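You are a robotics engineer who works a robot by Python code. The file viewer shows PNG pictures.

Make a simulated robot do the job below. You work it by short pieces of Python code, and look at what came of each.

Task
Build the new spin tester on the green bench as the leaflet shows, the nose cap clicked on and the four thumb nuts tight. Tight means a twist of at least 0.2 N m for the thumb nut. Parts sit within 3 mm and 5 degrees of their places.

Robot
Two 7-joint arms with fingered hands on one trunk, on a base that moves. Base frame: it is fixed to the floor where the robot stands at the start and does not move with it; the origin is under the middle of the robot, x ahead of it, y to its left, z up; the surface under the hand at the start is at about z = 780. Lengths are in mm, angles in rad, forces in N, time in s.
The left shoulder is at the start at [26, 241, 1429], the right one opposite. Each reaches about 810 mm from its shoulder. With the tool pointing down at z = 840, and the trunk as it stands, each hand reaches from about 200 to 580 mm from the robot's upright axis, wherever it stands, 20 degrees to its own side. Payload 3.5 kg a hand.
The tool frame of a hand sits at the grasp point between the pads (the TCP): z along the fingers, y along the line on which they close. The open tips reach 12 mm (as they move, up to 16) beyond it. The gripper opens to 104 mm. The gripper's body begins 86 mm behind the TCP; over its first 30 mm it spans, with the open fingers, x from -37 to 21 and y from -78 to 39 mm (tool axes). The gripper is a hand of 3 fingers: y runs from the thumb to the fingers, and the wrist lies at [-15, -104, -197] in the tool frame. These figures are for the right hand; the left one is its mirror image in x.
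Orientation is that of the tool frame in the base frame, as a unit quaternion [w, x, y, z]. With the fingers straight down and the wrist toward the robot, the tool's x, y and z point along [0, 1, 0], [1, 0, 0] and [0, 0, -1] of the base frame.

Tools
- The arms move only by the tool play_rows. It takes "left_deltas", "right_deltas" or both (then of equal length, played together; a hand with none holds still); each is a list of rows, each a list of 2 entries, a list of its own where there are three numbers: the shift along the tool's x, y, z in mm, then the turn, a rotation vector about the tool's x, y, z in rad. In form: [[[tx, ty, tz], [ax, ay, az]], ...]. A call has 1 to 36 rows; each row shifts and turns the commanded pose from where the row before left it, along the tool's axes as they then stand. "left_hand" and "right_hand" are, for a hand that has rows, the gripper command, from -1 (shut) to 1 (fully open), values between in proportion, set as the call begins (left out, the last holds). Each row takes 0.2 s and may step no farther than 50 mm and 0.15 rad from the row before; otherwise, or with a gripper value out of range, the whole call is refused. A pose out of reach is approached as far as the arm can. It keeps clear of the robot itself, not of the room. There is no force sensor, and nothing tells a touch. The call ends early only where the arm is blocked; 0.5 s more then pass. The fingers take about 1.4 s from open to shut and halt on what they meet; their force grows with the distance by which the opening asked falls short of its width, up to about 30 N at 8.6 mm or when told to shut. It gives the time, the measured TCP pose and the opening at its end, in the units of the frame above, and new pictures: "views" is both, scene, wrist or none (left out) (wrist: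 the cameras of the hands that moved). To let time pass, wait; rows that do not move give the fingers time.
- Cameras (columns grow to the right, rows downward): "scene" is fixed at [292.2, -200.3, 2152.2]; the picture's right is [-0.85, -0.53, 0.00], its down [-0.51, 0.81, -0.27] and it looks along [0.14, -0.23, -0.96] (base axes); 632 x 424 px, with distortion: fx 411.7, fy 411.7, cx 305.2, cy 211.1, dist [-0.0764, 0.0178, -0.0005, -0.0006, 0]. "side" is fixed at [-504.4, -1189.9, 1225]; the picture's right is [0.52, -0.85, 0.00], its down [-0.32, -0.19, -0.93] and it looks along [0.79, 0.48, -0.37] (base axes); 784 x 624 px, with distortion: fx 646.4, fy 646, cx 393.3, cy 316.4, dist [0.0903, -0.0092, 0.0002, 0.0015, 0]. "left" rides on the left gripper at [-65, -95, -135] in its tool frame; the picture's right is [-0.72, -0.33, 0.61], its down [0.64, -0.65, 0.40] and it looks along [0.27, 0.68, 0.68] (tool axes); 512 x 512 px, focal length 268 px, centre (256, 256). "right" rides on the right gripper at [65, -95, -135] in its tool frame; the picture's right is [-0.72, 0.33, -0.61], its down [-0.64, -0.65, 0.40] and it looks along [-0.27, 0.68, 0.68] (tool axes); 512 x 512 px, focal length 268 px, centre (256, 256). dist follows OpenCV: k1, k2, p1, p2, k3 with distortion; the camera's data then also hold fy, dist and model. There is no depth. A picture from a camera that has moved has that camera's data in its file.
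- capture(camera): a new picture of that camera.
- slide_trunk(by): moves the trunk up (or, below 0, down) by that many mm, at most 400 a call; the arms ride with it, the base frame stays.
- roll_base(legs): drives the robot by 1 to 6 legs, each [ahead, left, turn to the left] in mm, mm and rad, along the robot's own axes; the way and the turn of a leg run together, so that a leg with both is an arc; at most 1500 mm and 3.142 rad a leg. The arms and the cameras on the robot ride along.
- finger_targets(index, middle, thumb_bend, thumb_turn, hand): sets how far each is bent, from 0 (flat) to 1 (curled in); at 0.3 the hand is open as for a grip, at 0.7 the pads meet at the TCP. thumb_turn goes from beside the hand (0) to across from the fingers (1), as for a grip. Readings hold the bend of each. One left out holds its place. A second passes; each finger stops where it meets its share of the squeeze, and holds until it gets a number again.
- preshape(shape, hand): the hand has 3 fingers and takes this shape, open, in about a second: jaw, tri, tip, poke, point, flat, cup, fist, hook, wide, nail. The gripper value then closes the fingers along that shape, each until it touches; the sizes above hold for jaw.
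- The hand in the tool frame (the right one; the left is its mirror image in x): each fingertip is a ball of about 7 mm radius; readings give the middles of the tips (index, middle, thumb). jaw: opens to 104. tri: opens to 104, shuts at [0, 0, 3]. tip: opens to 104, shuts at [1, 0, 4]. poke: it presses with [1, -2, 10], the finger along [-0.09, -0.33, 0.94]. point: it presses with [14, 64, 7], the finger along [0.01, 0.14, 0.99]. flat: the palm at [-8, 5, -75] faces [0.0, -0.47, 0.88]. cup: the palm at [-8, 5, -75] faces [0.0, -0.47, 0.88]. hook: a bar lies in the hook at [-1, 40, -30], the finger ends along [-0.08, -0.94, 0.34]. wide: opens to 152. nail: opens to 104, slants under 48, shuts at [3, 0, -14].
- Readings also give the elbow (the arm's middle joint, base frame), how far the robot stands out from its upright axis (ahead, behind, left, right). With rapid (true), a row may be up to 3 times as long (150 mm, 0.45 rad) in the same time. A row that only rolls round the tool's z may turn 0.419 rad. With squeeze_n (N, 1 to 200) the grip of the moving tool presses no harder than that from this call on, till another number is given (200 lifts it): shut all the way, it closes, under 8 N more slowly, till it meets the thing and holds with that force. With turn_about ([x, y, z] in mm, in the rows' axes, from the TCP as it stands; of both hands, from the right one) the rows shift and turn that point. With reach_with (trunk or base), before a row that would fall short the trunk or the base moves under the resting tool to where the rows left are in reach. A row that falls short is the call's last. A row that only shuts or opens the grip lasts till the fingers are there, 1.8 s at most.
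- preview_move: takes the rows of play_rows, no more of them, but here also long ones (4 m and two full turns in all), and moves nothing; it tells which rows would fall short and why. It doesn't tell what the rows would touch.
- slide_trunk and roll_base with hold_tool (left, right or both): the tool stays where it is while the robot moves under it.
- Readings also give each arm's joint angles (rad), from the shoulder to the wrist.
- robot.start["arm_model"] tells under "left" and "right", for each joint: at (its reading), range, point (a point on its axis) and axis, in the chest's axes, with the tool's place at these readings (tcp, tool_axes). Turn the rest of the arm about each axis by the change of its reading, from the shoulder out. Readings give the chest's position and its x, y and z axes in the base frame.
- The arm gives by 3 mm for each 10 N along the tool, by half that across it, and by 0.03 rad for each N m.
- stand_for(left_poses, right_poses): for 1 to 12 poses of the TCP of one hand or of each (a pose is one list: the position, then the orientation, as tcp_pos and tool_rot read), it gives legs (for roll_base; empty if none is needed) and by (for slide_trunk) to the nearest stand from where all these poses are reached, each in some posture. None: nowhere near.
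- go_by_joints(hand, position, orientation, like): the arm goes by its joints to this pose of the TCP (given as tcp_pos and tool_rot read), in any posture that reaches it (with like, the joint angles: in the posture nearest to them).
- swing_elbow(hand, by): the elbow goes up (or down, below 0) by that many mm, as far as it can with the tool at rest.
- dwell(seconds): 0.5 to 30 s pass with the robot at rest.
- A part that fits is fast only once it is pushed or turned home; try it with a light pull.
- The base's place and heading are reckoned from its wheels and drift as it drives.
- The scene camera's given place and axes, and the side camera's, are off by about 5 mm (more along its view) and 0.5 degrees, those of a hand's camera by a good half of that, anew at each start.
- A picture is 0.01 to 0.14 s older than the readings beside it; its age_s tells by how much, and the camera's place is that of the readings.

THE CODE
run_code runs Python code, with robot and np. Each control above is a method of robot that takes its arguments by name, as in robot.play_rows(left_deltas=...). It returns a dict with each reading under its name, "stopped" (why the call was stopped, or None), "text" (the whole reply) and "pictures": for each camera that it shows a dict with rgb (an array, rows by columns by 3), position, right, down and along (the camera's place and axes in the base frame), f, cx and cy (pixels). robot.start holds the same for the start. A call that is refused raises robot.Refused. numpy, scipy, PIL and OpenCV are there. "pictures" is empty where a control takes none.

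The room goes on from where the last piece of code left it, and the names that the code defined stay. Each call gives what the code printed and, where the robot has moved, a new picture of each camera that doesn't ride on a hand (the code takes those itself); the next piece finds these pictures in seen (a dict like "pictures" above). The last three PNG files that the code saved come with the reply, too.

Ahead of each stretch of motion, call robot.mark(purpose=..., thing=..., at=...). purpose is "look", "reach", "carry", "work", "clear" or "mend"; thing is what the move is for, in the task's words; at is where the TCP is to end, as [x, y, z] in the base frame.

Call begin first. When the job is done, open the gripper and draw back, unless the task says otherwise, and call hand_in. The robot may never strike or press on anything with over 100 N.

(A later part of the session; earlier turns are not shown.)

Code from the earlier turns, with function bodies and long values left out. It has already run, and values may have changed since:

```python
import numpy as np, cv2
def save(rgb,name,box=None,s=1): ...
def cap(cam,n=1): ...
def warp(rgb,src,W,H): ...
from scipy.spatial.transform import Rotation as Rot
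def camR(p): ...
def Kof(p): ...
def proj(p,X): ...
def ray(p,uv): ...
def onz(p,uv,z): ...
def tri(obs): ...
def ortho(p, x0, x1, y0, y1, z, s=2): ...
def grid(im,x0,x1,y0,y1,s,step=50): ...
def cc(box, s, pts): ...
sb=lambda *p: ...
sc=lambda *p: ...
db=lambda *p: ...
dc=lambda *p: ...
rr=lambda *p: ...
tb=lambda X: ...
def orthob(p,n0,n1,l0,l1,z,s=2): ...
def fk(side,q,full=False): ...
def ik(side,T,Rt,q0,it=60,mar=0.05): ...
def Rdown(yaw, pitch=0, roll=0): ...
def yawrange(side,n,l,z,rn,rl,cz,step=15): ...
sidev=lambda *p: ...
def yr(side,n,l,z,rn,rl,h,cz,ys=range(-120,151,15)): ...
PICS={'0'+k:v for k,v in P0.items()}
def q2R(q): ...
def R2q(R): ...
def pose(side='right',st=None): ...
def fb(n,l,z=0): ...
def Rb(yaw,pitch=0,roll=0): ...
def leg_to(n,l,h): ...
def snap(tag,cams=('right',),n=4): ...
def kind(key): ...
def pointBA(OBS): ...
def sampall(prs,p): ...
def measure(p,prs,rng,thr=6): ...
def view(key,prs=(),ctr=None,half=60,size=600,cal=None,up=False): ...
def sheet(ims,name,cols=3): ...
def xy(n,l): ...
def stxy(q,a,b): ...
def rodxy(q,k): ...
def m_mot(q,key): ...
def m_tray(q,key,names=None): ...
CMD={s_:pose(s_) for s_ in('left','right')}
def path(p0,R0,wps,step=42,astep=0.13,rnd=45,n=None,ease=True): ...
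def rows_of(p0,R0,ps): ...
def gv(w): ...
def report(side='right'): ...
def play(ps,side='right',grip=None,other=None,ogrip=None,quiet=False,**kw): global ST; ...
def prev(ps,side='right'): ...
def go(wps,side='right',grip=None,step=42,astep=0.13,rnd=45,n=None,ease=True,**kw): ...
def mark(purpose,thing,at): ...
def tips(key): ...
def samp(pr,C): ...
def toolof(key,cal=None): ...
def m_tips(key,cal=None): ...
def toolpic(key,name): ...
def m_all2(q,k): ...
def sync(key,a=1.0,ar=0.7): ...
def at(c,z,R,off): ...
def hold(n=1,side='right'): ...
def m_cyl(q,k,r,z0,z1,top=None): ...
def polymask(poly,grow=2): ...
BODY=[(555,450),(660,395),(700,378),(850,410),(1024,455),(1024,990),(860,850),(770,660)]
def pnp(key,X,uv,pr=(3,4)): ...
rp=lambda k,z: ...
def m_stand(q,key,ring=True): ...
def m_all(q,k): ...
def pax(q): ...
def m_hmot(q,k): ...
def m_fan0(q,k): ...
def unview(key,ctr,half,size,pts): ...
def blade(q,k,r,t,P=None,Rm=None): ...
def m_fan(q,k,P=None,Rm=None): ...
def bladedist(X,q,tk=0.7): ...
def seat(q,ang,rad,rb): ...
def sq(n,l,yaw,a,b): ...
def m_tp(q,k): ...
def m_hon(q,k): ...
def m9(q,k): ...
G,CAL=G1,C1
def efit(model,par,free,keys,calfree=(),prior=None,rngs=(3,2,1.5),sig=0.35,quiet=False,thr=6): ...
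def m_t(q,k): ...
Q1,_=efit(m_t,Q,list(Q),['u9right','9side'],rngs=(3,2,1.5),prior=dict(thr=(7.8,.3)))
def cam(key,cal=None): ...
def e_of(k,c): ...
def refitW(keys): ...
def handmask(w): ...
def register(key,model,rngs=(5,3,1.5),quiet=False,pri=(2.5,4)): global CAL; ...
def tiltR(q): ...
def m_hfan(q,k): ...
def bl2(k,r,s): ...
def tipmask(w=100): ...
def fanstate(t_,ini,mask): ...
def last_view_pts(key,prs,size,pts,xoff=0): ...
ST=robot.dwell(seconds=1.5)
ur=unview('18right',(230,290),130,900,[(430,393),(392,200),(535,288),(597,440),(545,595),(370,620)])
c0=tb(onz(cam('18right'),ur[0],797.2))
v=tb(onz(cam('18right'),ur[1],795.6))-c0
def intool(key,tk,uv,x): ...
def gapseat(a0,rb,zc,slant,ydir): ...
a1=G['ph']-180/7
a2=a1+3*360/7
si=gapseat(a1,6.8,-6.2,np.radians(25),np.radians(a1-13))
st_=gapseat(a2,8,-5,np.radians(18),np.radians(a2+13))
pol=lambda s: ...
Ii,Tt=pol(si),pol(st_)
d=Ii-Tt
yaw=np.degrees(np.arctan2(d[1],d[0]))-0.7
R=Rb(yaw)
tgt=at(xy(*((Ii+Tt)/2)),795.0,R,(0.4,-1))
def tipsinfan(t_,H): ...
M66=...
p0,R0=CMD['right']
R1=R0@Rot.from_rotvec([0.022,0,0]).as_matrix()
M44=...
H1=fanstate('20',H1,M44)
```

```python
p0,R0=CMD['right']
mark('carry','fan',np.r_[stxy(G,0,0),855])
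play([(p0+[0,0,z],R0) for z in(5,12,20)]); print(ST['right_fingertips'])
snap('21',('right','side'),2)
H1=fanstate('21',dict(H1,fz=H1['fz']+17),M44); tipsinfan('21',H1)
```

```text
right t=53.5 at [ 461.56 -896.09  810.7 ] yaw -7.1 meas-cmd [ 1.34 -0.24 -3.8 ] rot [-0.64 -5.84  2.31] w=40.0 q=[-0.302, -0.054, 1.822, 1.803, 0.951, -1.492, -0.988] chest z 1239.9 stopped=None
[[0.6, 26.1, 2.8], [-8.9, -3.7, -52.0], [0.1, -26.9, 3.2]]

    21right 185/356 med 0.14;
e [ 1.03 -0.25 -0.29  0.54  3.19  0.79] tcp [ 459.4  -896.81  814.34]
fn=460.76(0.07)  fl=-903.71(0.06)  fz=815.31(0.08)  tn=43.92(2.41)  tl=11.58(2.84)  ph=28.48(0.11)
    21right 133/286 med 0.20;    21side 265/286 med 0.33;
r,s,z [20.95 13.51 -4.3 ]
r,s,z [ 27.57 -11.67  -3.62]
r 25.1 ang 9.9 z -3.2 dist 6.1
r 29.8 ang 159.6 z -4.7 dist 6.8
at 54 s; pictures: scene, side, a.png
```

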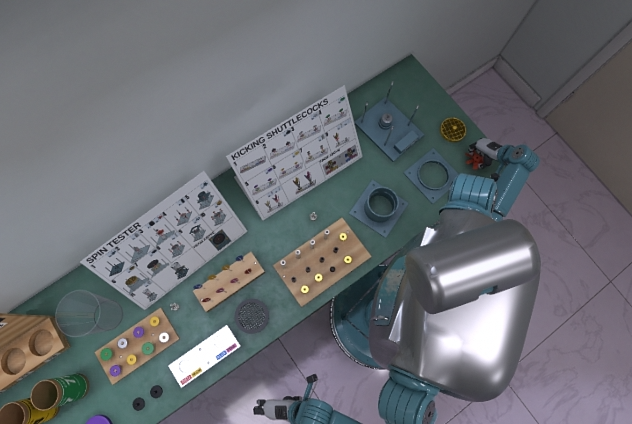

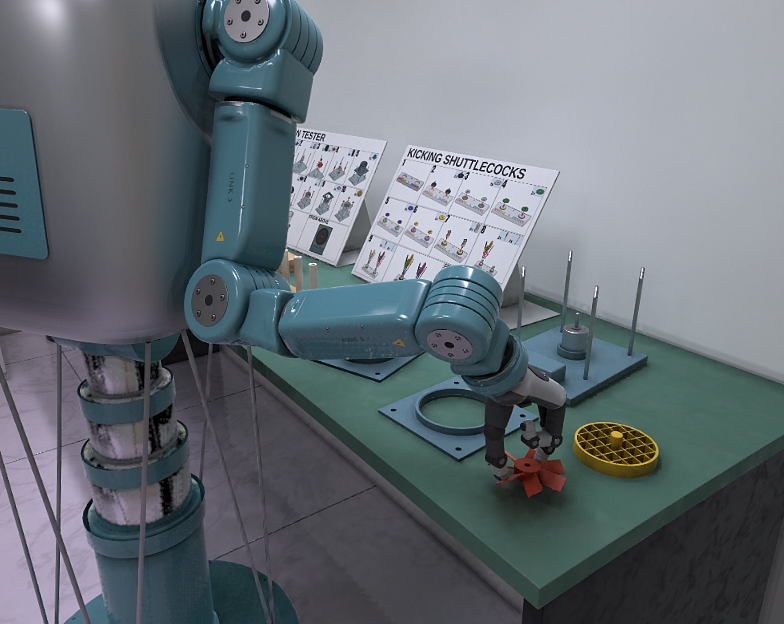

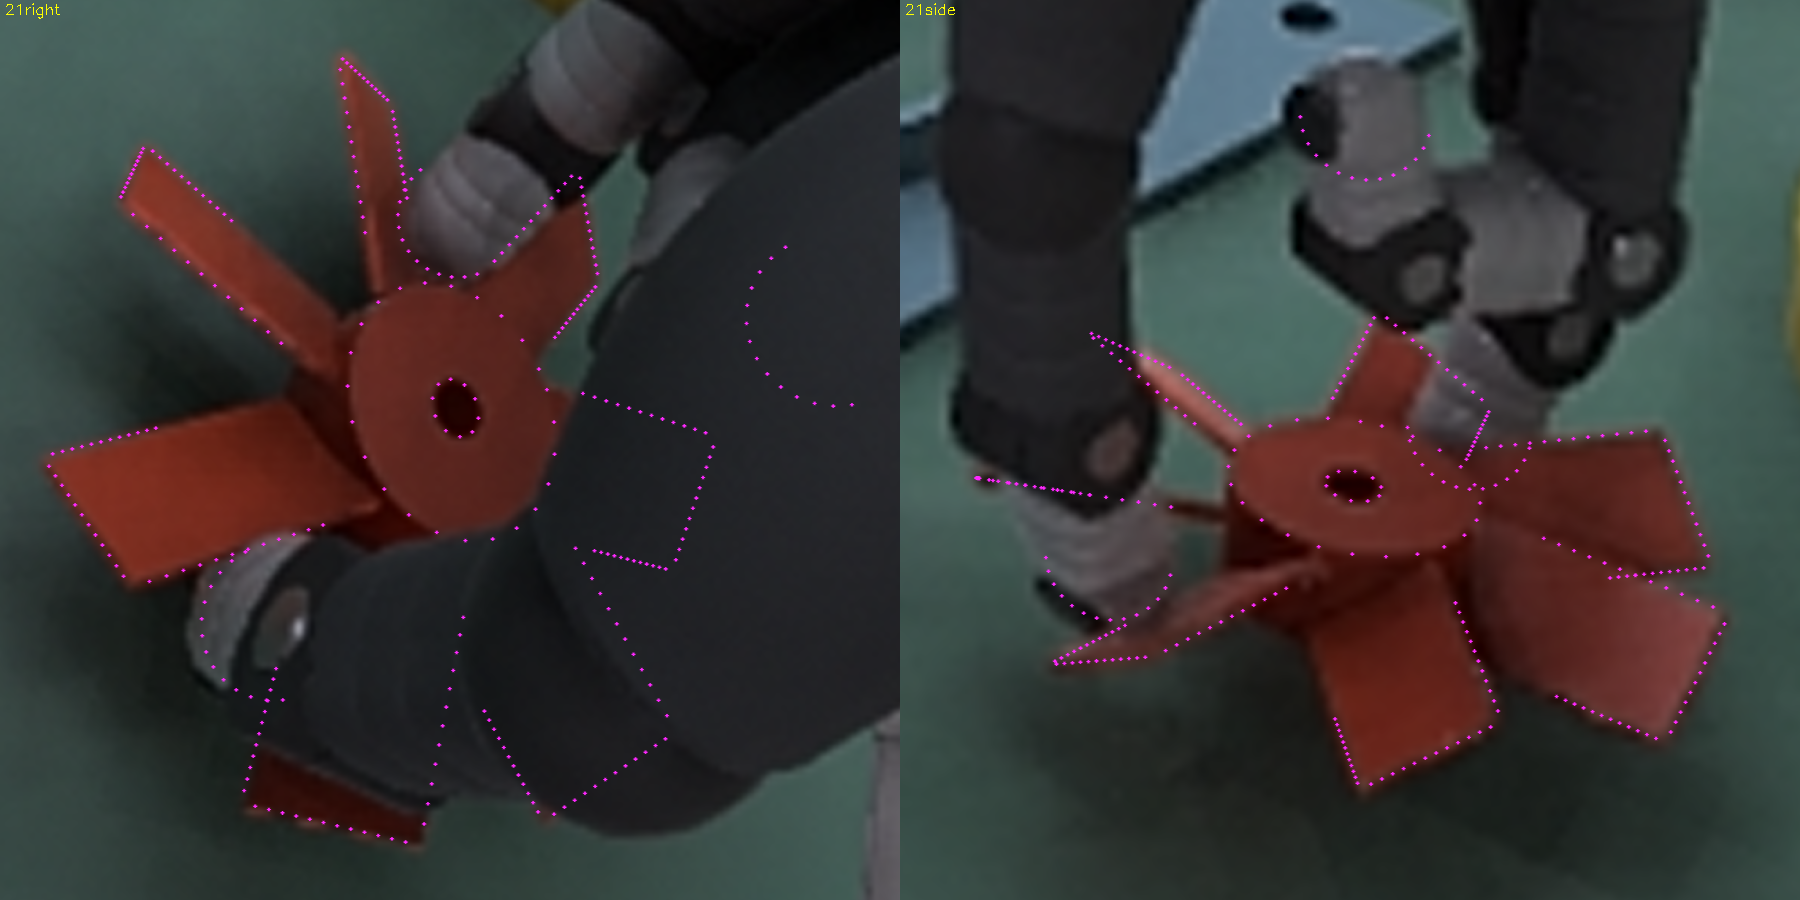

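```python
G.update(mn=G['sn'],ml=G['sl'],mz=840,msz=862.5)
def m_motin(q,k):
    c=xy(q['mn'],q['ml']); kd=kind(k)
    if kd=='scene': return [('c',*c,q['mz'],q['mr'],'all')]
    if kd=='side': return [('c',*c,q['mz'],q['mr'],(120,290),16),('s',*c,q['mr'],q['rgz']+6,q['mz']-3,(-1,)),('s',*c,q['msr'],q['mz']+9,q['msz']-3),('c',*c,q['msz'],2.2,(140,220),4)]
    return [('s',*c,q['mr'],q['rgz']+4,q['mz']-3)]
G,_=efit(m_motin,G,['mn','ml','mz','msz','msr'],['9side','21side','9scene','9right','21right'],rngs=(2,1.5))
sheet([view(k,m_motin(G,k)) for k in('21side','9right','9scene')],'a.png')
def inhand(t_,P,Rm):
    T,R=toolof(t_+'right'); return R.T@(P-T),R.T@Rm[:,2]
def level(R,axt):
    """smallest turn of the tool pose R that makes the held axis upright"""
    a=R@axt; v=np.cross(a,[0,0,1.]); return Rot.from_rotvec(v/np.linalg.norm(v)*np.arcsin(np.linalg.norm(v))).as_matrix()@R
Pt,axt=inhand('21',fb(H1['fn'],H1['fl'],H1['fz']),tiltR(H1)); print(Pt,axt)
R=level(Rb(4),axt); tgt=fb(G['mn'],G['ml'],G['msz']+13.5+7)-R@Pt
sync('21right',1,0.5); p0=CMD['right'][0]
ps=path(*CMD['right'],[(fb(480,-885,900),None),(fb(640,-790,978),R),(np.r_[tgt[:2],978],R),(tgt,R)],step=44,rnd=35)
t=prev(ps); print(len(ps),t)
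```

```text
mn=756.17(0.44)  ml=-726.70(0.26)  mz=840.49(0.29)  msz=863.00(0.39)  msr=2.92(0.20)
    9side 47/50 med 0.17;    21side 47/50 med 0.15;    9scene 23/24 med 0.27;    9right 13/20 med 0.32;    21right 8/20 med 0.24;
[-6.69  2.18 -1.  ] [ 0.01  0.02 -1.  ]
13 every row is in reach
right fingertips at the last pose, as now bent (base frame): [[444.0, -963.0, 877.0], [412.0, -962.0, 931.0], [394.0, -946.0, 876.0]]
at 54 s; pictures: scene, side, a.png
```

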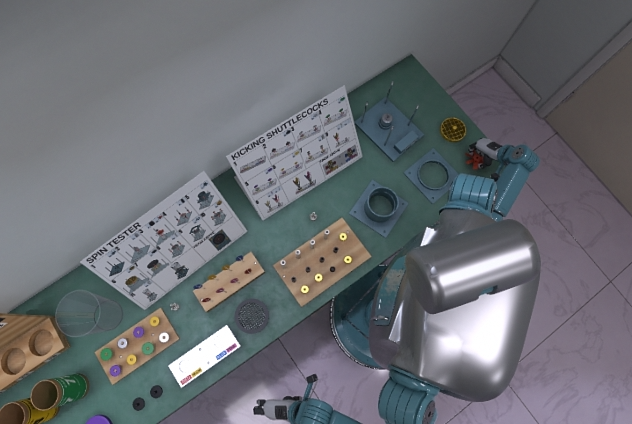

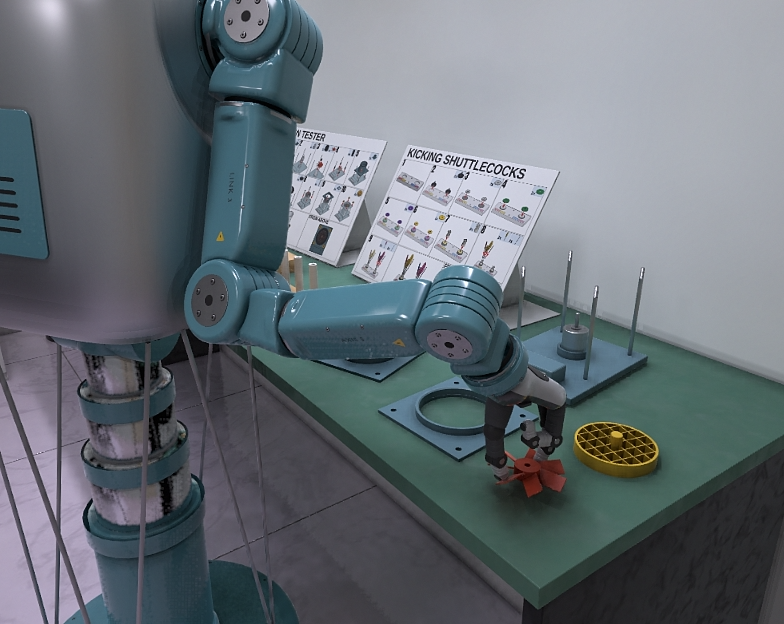

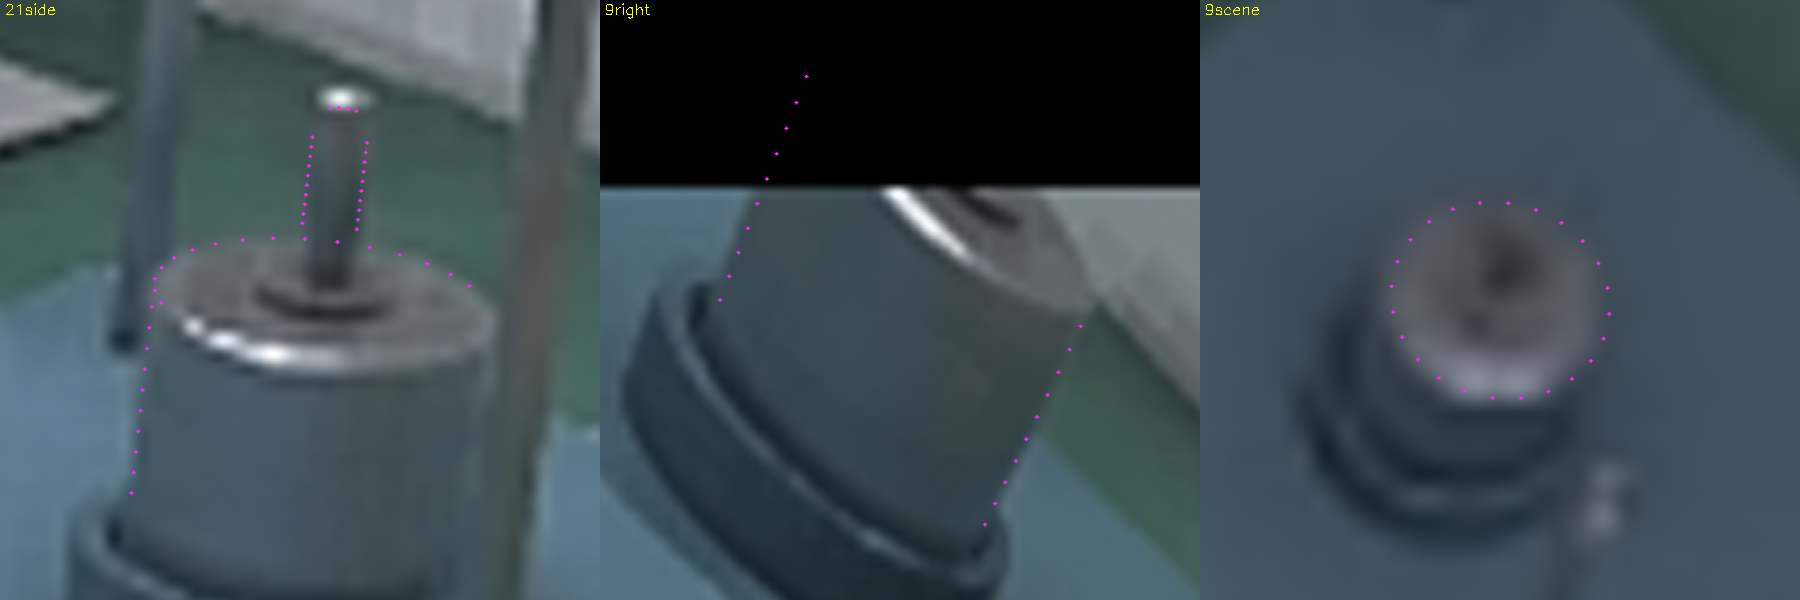

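```python
G['msz']=865.
tgt=fb(G['mn'],G['ml'],G['msz']+13.5+7)-R@Pt
ps=path(*CMD['right'],[(fb(480,-885,900),None),(fb(640,-790,978),R),(np.r_[tgt[:2],978],R),(tgt,R)],step=44,rnd=35)
mark('carry','fan',tgt-[0,0,28])
play(ps); print(ST['right_fingertips'])
snap('22',('right','side'),3)
PICS['22right']['mask']=M44
save(view('22right',m_stand(G,'22right',False),ctr=(256,256),half=256,size=1024),'a.png')
save(view('22side',ctr=fb(G['mn'],G['ml'],865),half=45,size=900),'b.png')
```

```text
right t=56.5 at [ 754.48 -720.23  880.7 ] yaw 4.0 meas-cmd [ 0.93 -0.06 -3.85] rot [ 0.19 -5.94  0.92] w=40.0 q=[-0.159, 0.391, 0.92, 1.937, 0.62, -1.372, -0.148] chest z 1240.5 stopped=None
[[0.2, 25.4, 3.0], [-8.9, -3.7, -52.0], [0.1, -26.9, 3.2]]
at 57 s; pictures: scene, side, a.png, b.png
```

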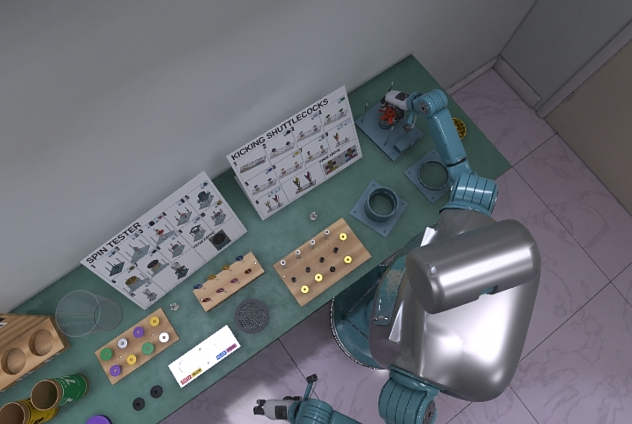

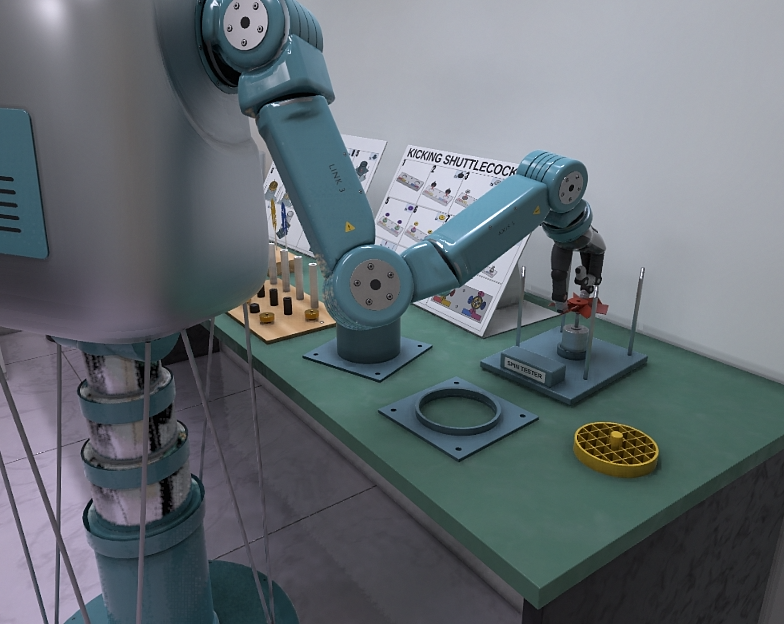

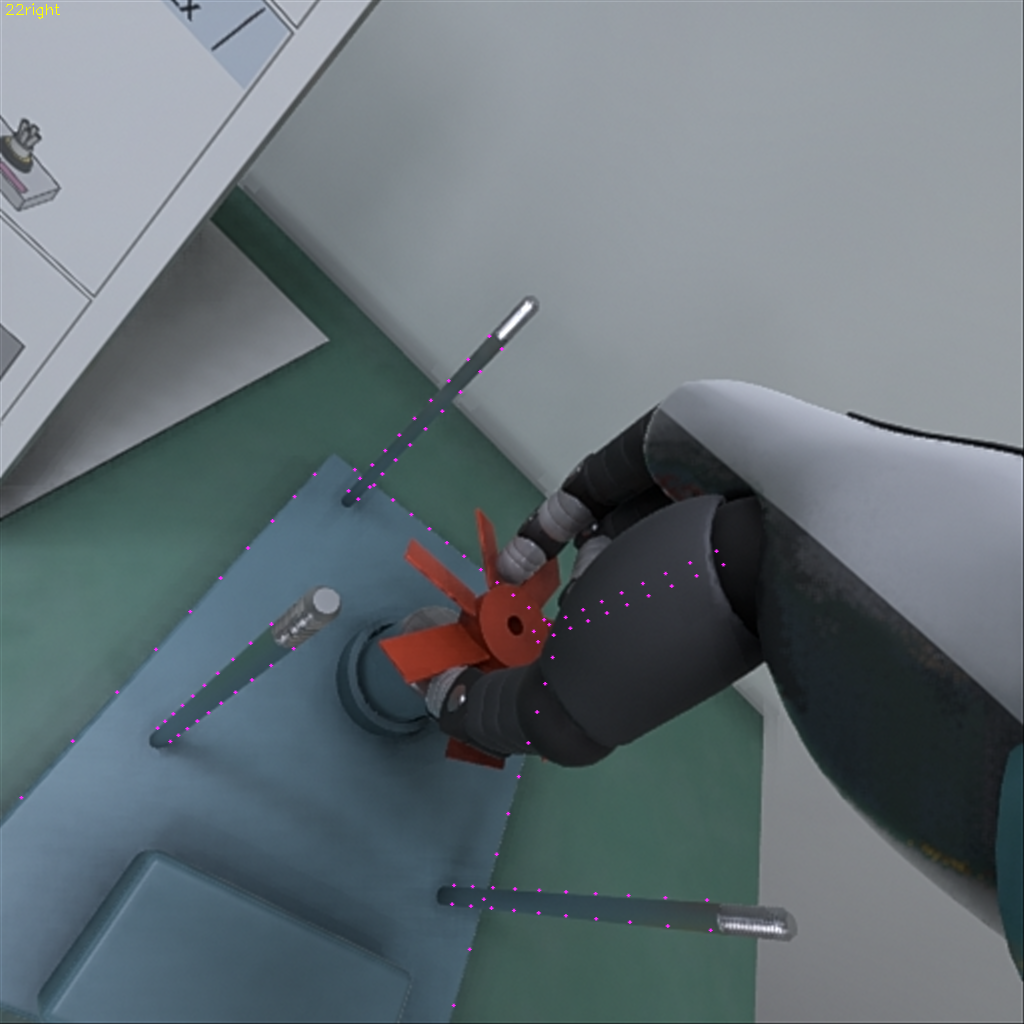

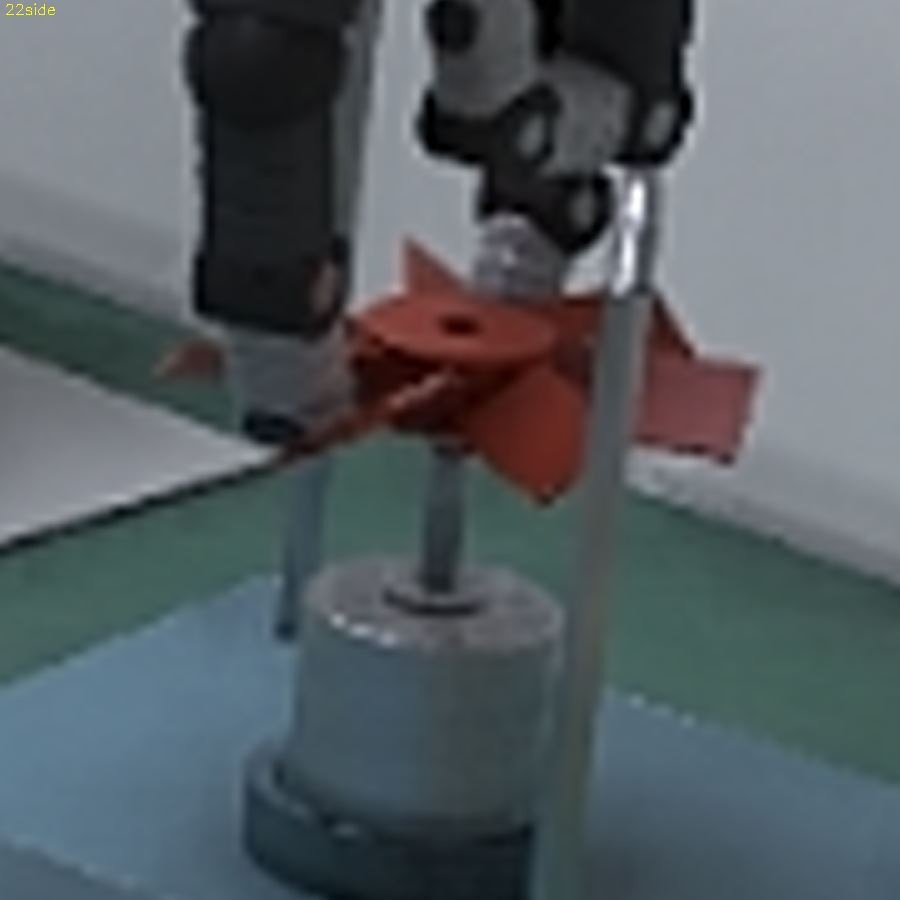

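```python
def m_st2(q,k,rods=('FL','BL','FR','BR'),z0=8):
    o=[('s',*rodxy(q,r),q['rr'],q['sz']+z0,q['rz']-20) for r in rods]
    if kind(k)=='right': o+=[('c',*rodxy(q,r),q['rz'],q['rtr'],(100,260),8) for r in rods]+[('c',*rodxy(q,r),q['sz'],q['rr'],'near',4) for r in rods]
    c=[np.r_[stxy(q,a,b),q['sz']] for a,b in((-q['sf'],q['sw']),(q['sb'],q['sw']),(q['sb'],-q['sw']),(-q['sf'],-q['sw']))]
    return o+[('l',c[i],c[i+1]) for i in range(3)]
m22=lambda q,k: m_st2(q,k,('FL','BL','FR'))+[('c',*stxy(q,0,0),q['sz'],q['ro'],'near',14),('c',*stxy(q,0,0),q['rgz'],q['ri'],'near',14)]
register('22right',m22)
T,R_=toolof('22right'); P=T+R_@Pt; a=tb(R_@axt); v=tb(P)
H2=dict(H1,fn=v[0],fl=v[1],fz=v[2],tn=a[0]*1000,tl=a[1]*1000,ph=H1['ph']+11.2); print(v,a)
H2,_=efit(m_hfan,H2,['fn','fl','fz','tn','tl','ph'],['22right','22side'],rngs=(3,2,1.5),prior=dict(tn=(0,100),tl=(0,100)))
# motor again, with the outline seen from this hand picture
def m_m2(q,k):
    c=xy(q['mn'],q['ml'])
    if k=='22right': return [('s',*c,q['mr'],q['rgz']+6,q['mz']-3,(-1,)),('c',*c,q['mz'],q['mr']-.2,(-130,-75),8)]
    return m_motin(q,k)[:3]
G2,_=efit(m_m2,G,['mn','ml'],['22right','21side','9side','9right'],rngs=(2,1.5))
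sheet([view(k,m_hfan(H2,k)+m_m2(G2,k),size=900) for k in('22right','22side')],'a.png')
```

```text
22right 142/160 med 0.16;
e [-0.14 -0.1   0.75  0.09  0.21 -0.22] tcp [ 751.9  -720.07  883.93]
[ 754.54 -726.59  884.91] [-0.01  0.    1.  ]
fn=754.76(0.10)  fl=-726.71(0.06)  fz=884.91(0.09)  tn=-6.13(2.57)  tl=-6.43(3.29)  ph=40.00(0.13)
    22right 131/286 med 0.19;    22side 243/286 med 0.26;
mn=756.36(0.25)  ml=-726.48(0.17)
    22right 12/18 med 0.49;    21side 43/46 med 0.18;    9side 44/46 med 0.21;    9right 13/20 med 0.47;
at 57 s; pictures: a.png
```

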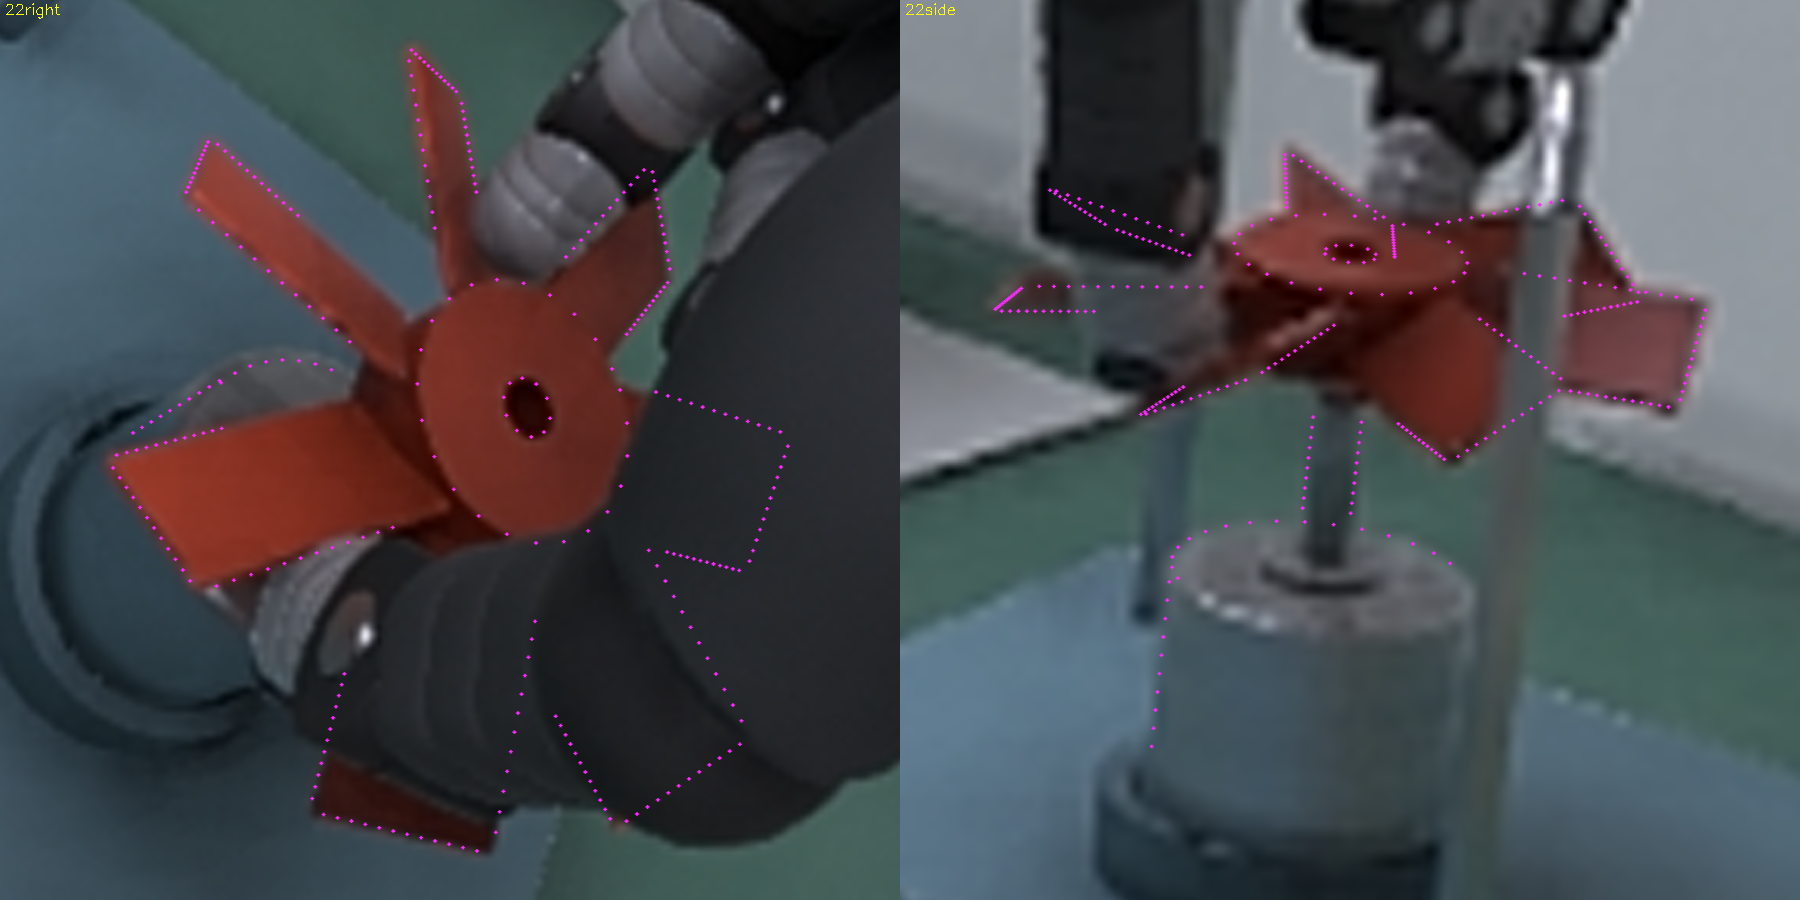

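```python
G.update(mn=757.0,ml=-725.6)
sync('22right',1,0.3)
def nudge(d,n=2,**kw):
    p0,R0=CMD['right']; return play([(p0+np.array(d)*(i+1)/n,R0) for i in range(n)],**kw)
nudge(fb(G['mn']-H2['fn'],G['ml']-H2['fl'],-3.5),2)
def fan_over(t_,H):
    snap(t_,('right','side'),3); PICS[t_+'right']['mask']=M44; CAL['e_'+t_+'right']=CAL['e_22right'].copy()
    register(t_+'right',m22)
    T,R_=toolof(t_+'right'); P=T+R_@Pt; a=tb(R_@axt); v=tb(P); print(v,a)
    H=dict(H,fn=v[0],fl=v[1],fz=v[2],tn=a[0]*1000,tl=a[1]*1000)
    H,_=efit(m_hfan,H,['fn','fl','fz','tn','tl','ph'],[t_+'right',t_+'side'],rngs=(4,2,1.5),prior=dict(tn=(0,100),tl=(0,100)))
    sheet([view(k,m_hfan(H,k)+m_m2(G,k),size=900) for k in(t_+'right',t_+'side')],'a.png')
    return H
H2=fan_over('23',H2)
```

```text
right t=57.2 at [ 757.02 -719.82  878.3 ] yaw 4.0 meas-cmd [ 2.88 -0.86 -2.13] rot [ 0.65 -4.22  0.1 ] w=40.0 q=[-0.154, 0.389, 0.911, 1.927, 0.613, -1.361, -0.15] chest z 1240.5 stopped=None

    23right 142/160 med 0.14;
e [ 1.25  0.27  0.92  1.56 -0.37  0.29] tcp [ 754.16 -718.73  880.68]
[ 756.79 -725.26  881.65] [-0.01  0.    1.  ]
fn=756.91(0.10)  fl=-725.30(0.06)  fz=881.88(0.10)  tn=-4.22(2.73)  tl=-6.12(3.46)  ph=40.05(0.14)
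    23right 129/286 med 0.17;    23side 245/286 med 0.31;
at 57 s; pictures: scene, side, a.png
```

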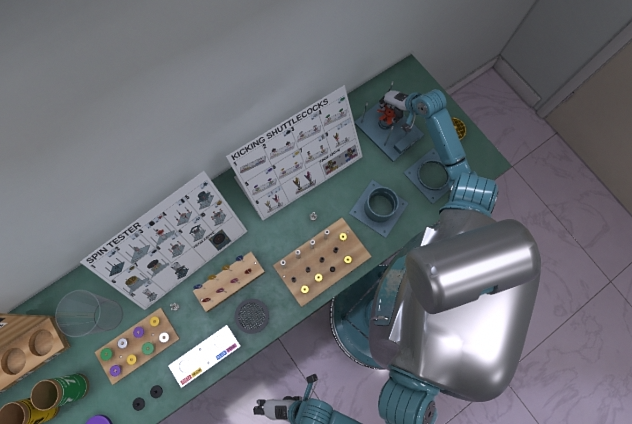

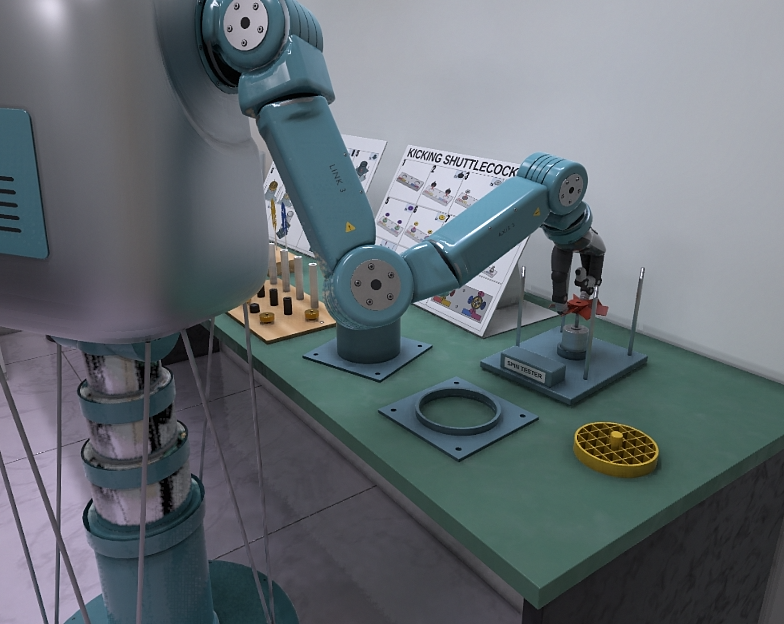

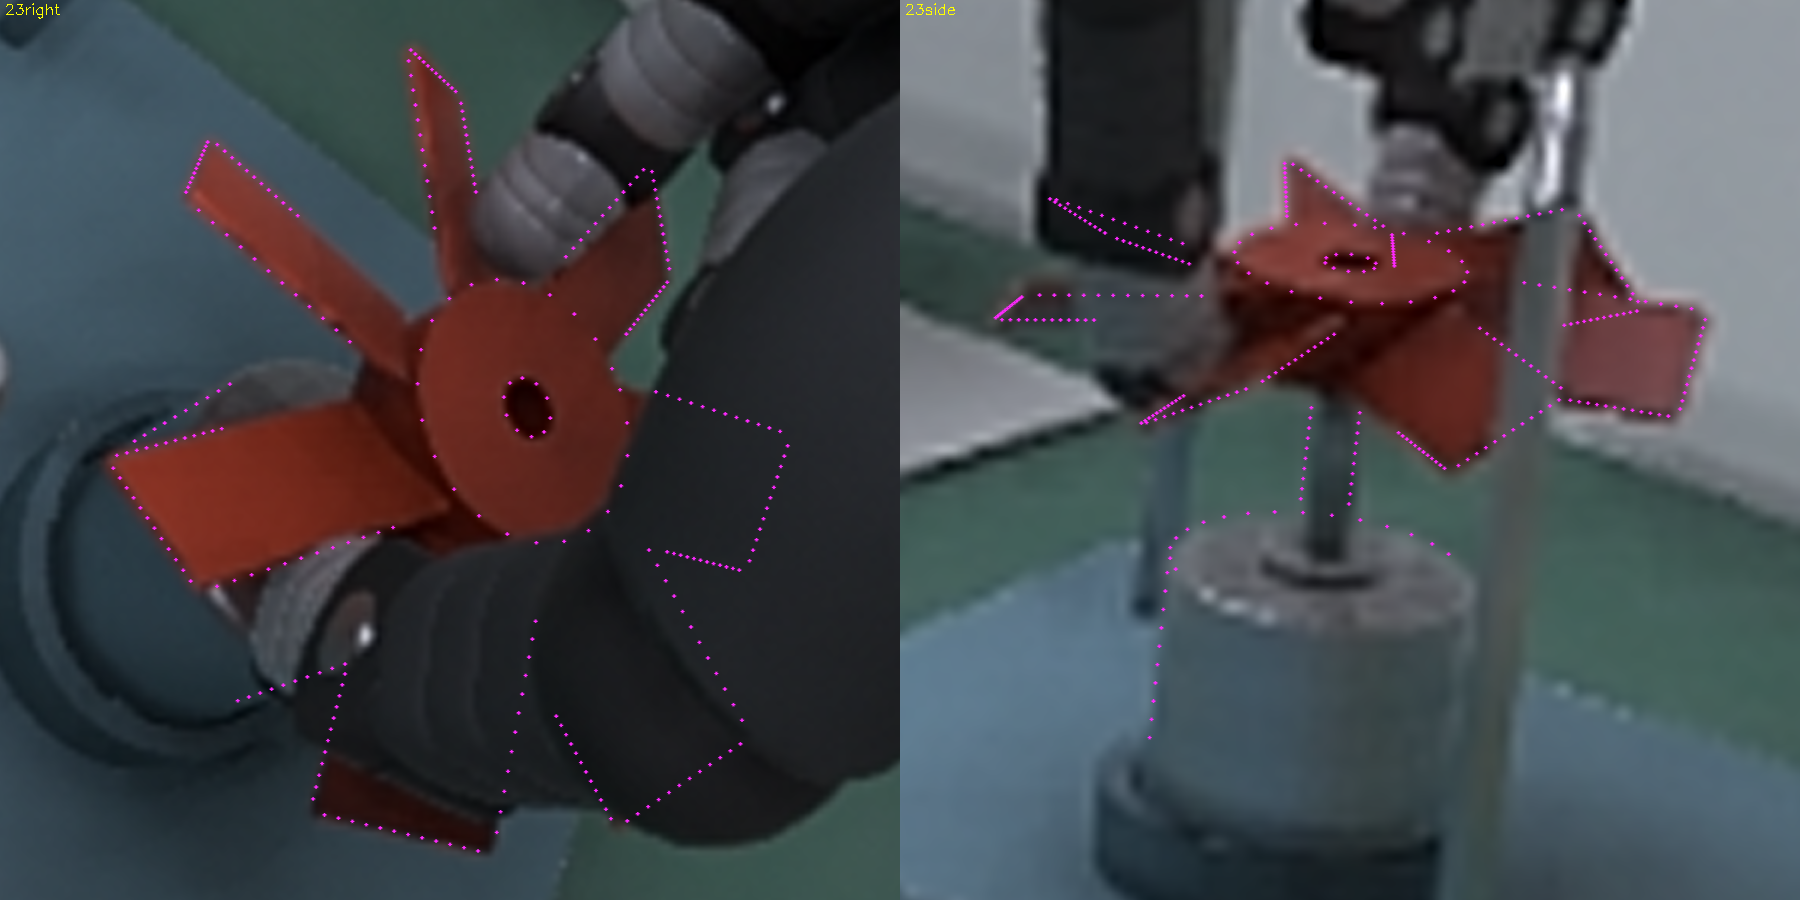

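```python
p0,R0=CMD['right']
play([(p0+fb(0,-0.4,-z),R0) for z in(2.5,5,7.5,10)])
H2=fan_over('24',H2)
```

```text
right t=58.3 at [ 757.44 -717.7   867.5 ] yaw 4.0 meas-cmd [ 3.29  1.66 -2.93] rot [-0.4  -5.93  0.07] w=40.0 q=[-0.154, 0.377, 0.899, 1.904, 0.604, -1.33, -0.162] chest z 1240.5 stopped=None

    24right 141/160 med 0.09;
e [ 0.55  1.53 -1.4  -1.08  0.34  1.04] tcp [ 755.19 -718.01  870.32]
[ 757.82 -724.54  871.3 ] [-0.01  0.    1.  ]
fn=757.82(0.11)  fl=-724.60(0.06)  fz=871.82(0.10)  tn=-9.48(2.85)  tl=18.63(3.62)  ph=40.20(0.15)
    24right 126/286 med 0.23;    24side 234/286 med 0.26;
at 58 s; pictures: scene, side, a.png
```

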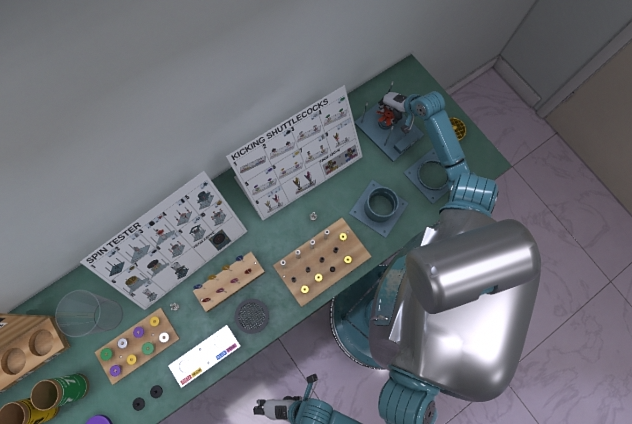

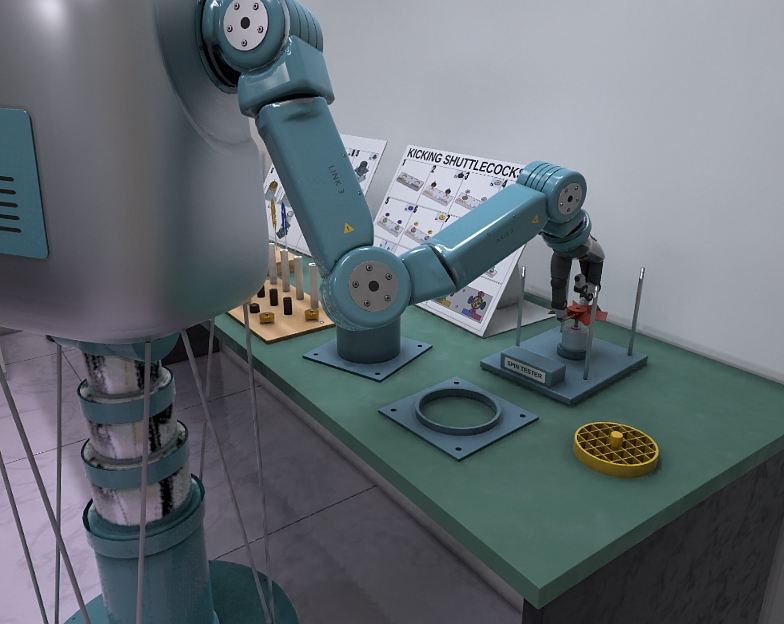

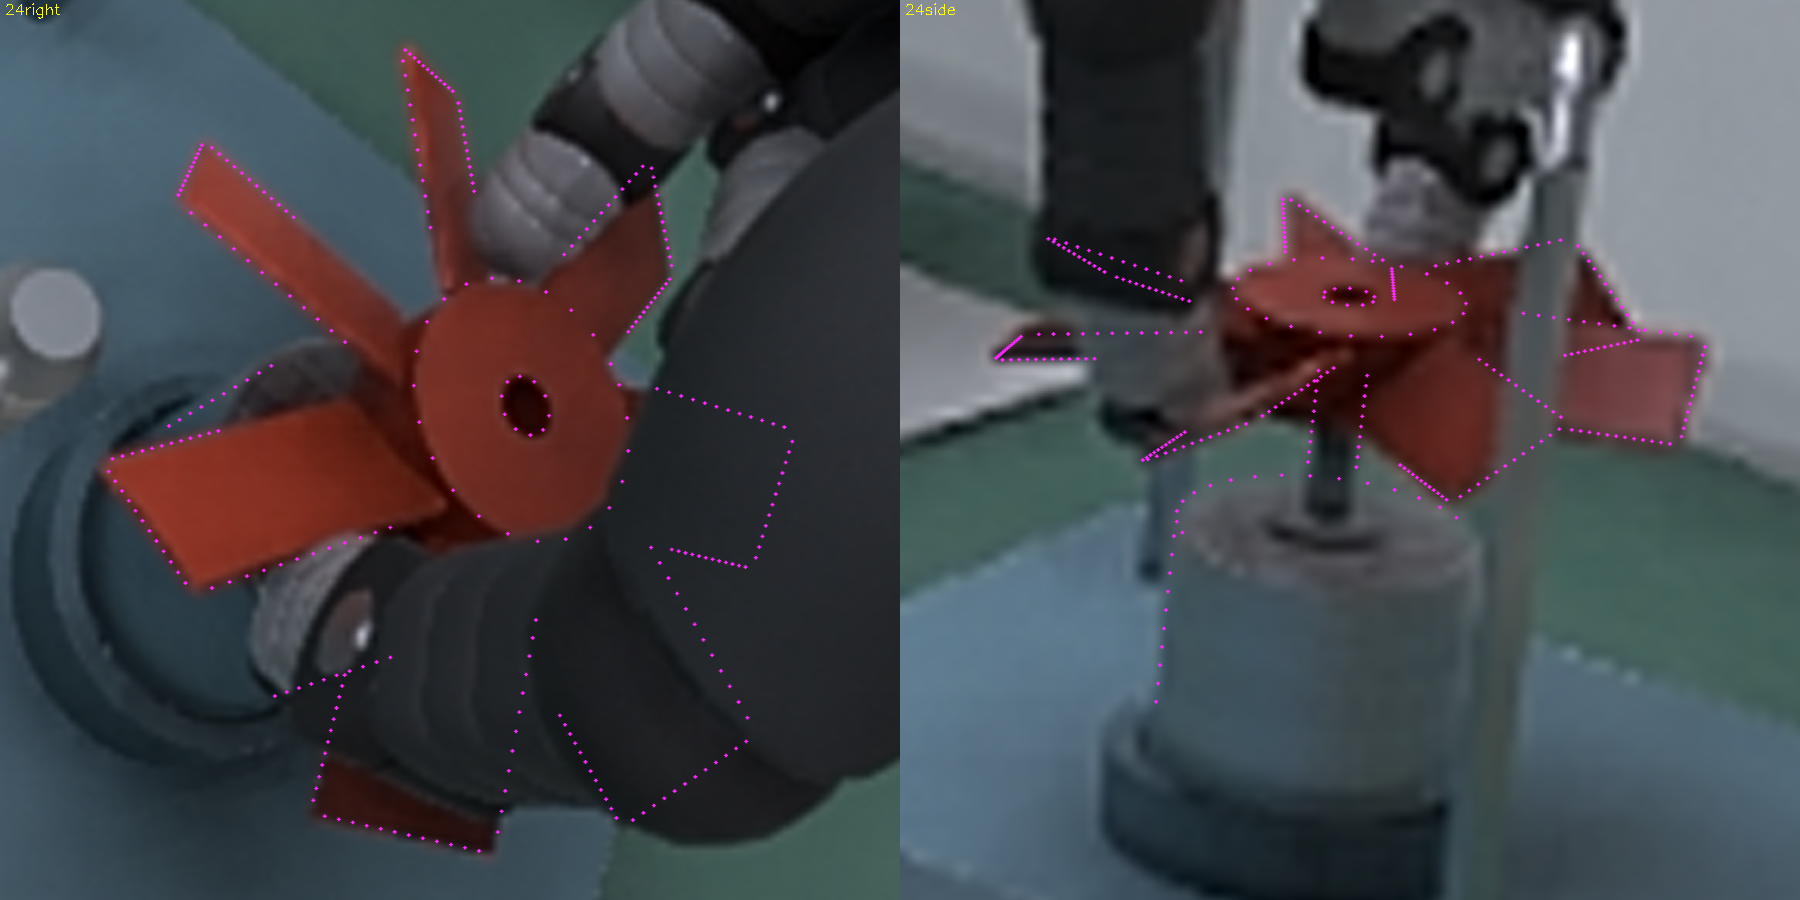

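```python
p0,R0=CMD['right']
play([(p0+fb(-0.9,-1.1,-z),R0) for z in(4,8,12,16)])
H2=fan_over('25',H2)
```

```text
right t=59.5 at [ 756.19 -718.87  850.6 ] yaw 4.0 meas-cmd [ 2.95  1.59 -3.83] rot [-0.4  -5.93  0.07] w=40.0 q=[-0.159, 0.358, 0.888, 1.868, 0.6, -1.279, -0.187] chest z 1240.5 stopped=None

    25right 129/160 med 0.12;
e [ 1.35  0.63 -0.24  0.66  0.54 -1.62] tcp [ 754.1  -719.36  853.68]
[ 756.73 -725.89  854.65] [-0.01  0.    1.  ]
fn=756.69(0.10)  fl=-725.72(0.07)  fz=855.34(0.10)  tn=-7.99(2.83)  tl=7.58(3.57)  ph=40.25(0.15)
    25right 118/286 med 0.22;    25side 246/286 med 0.28;
at 59 s; pictures: scene, side, a.png
```

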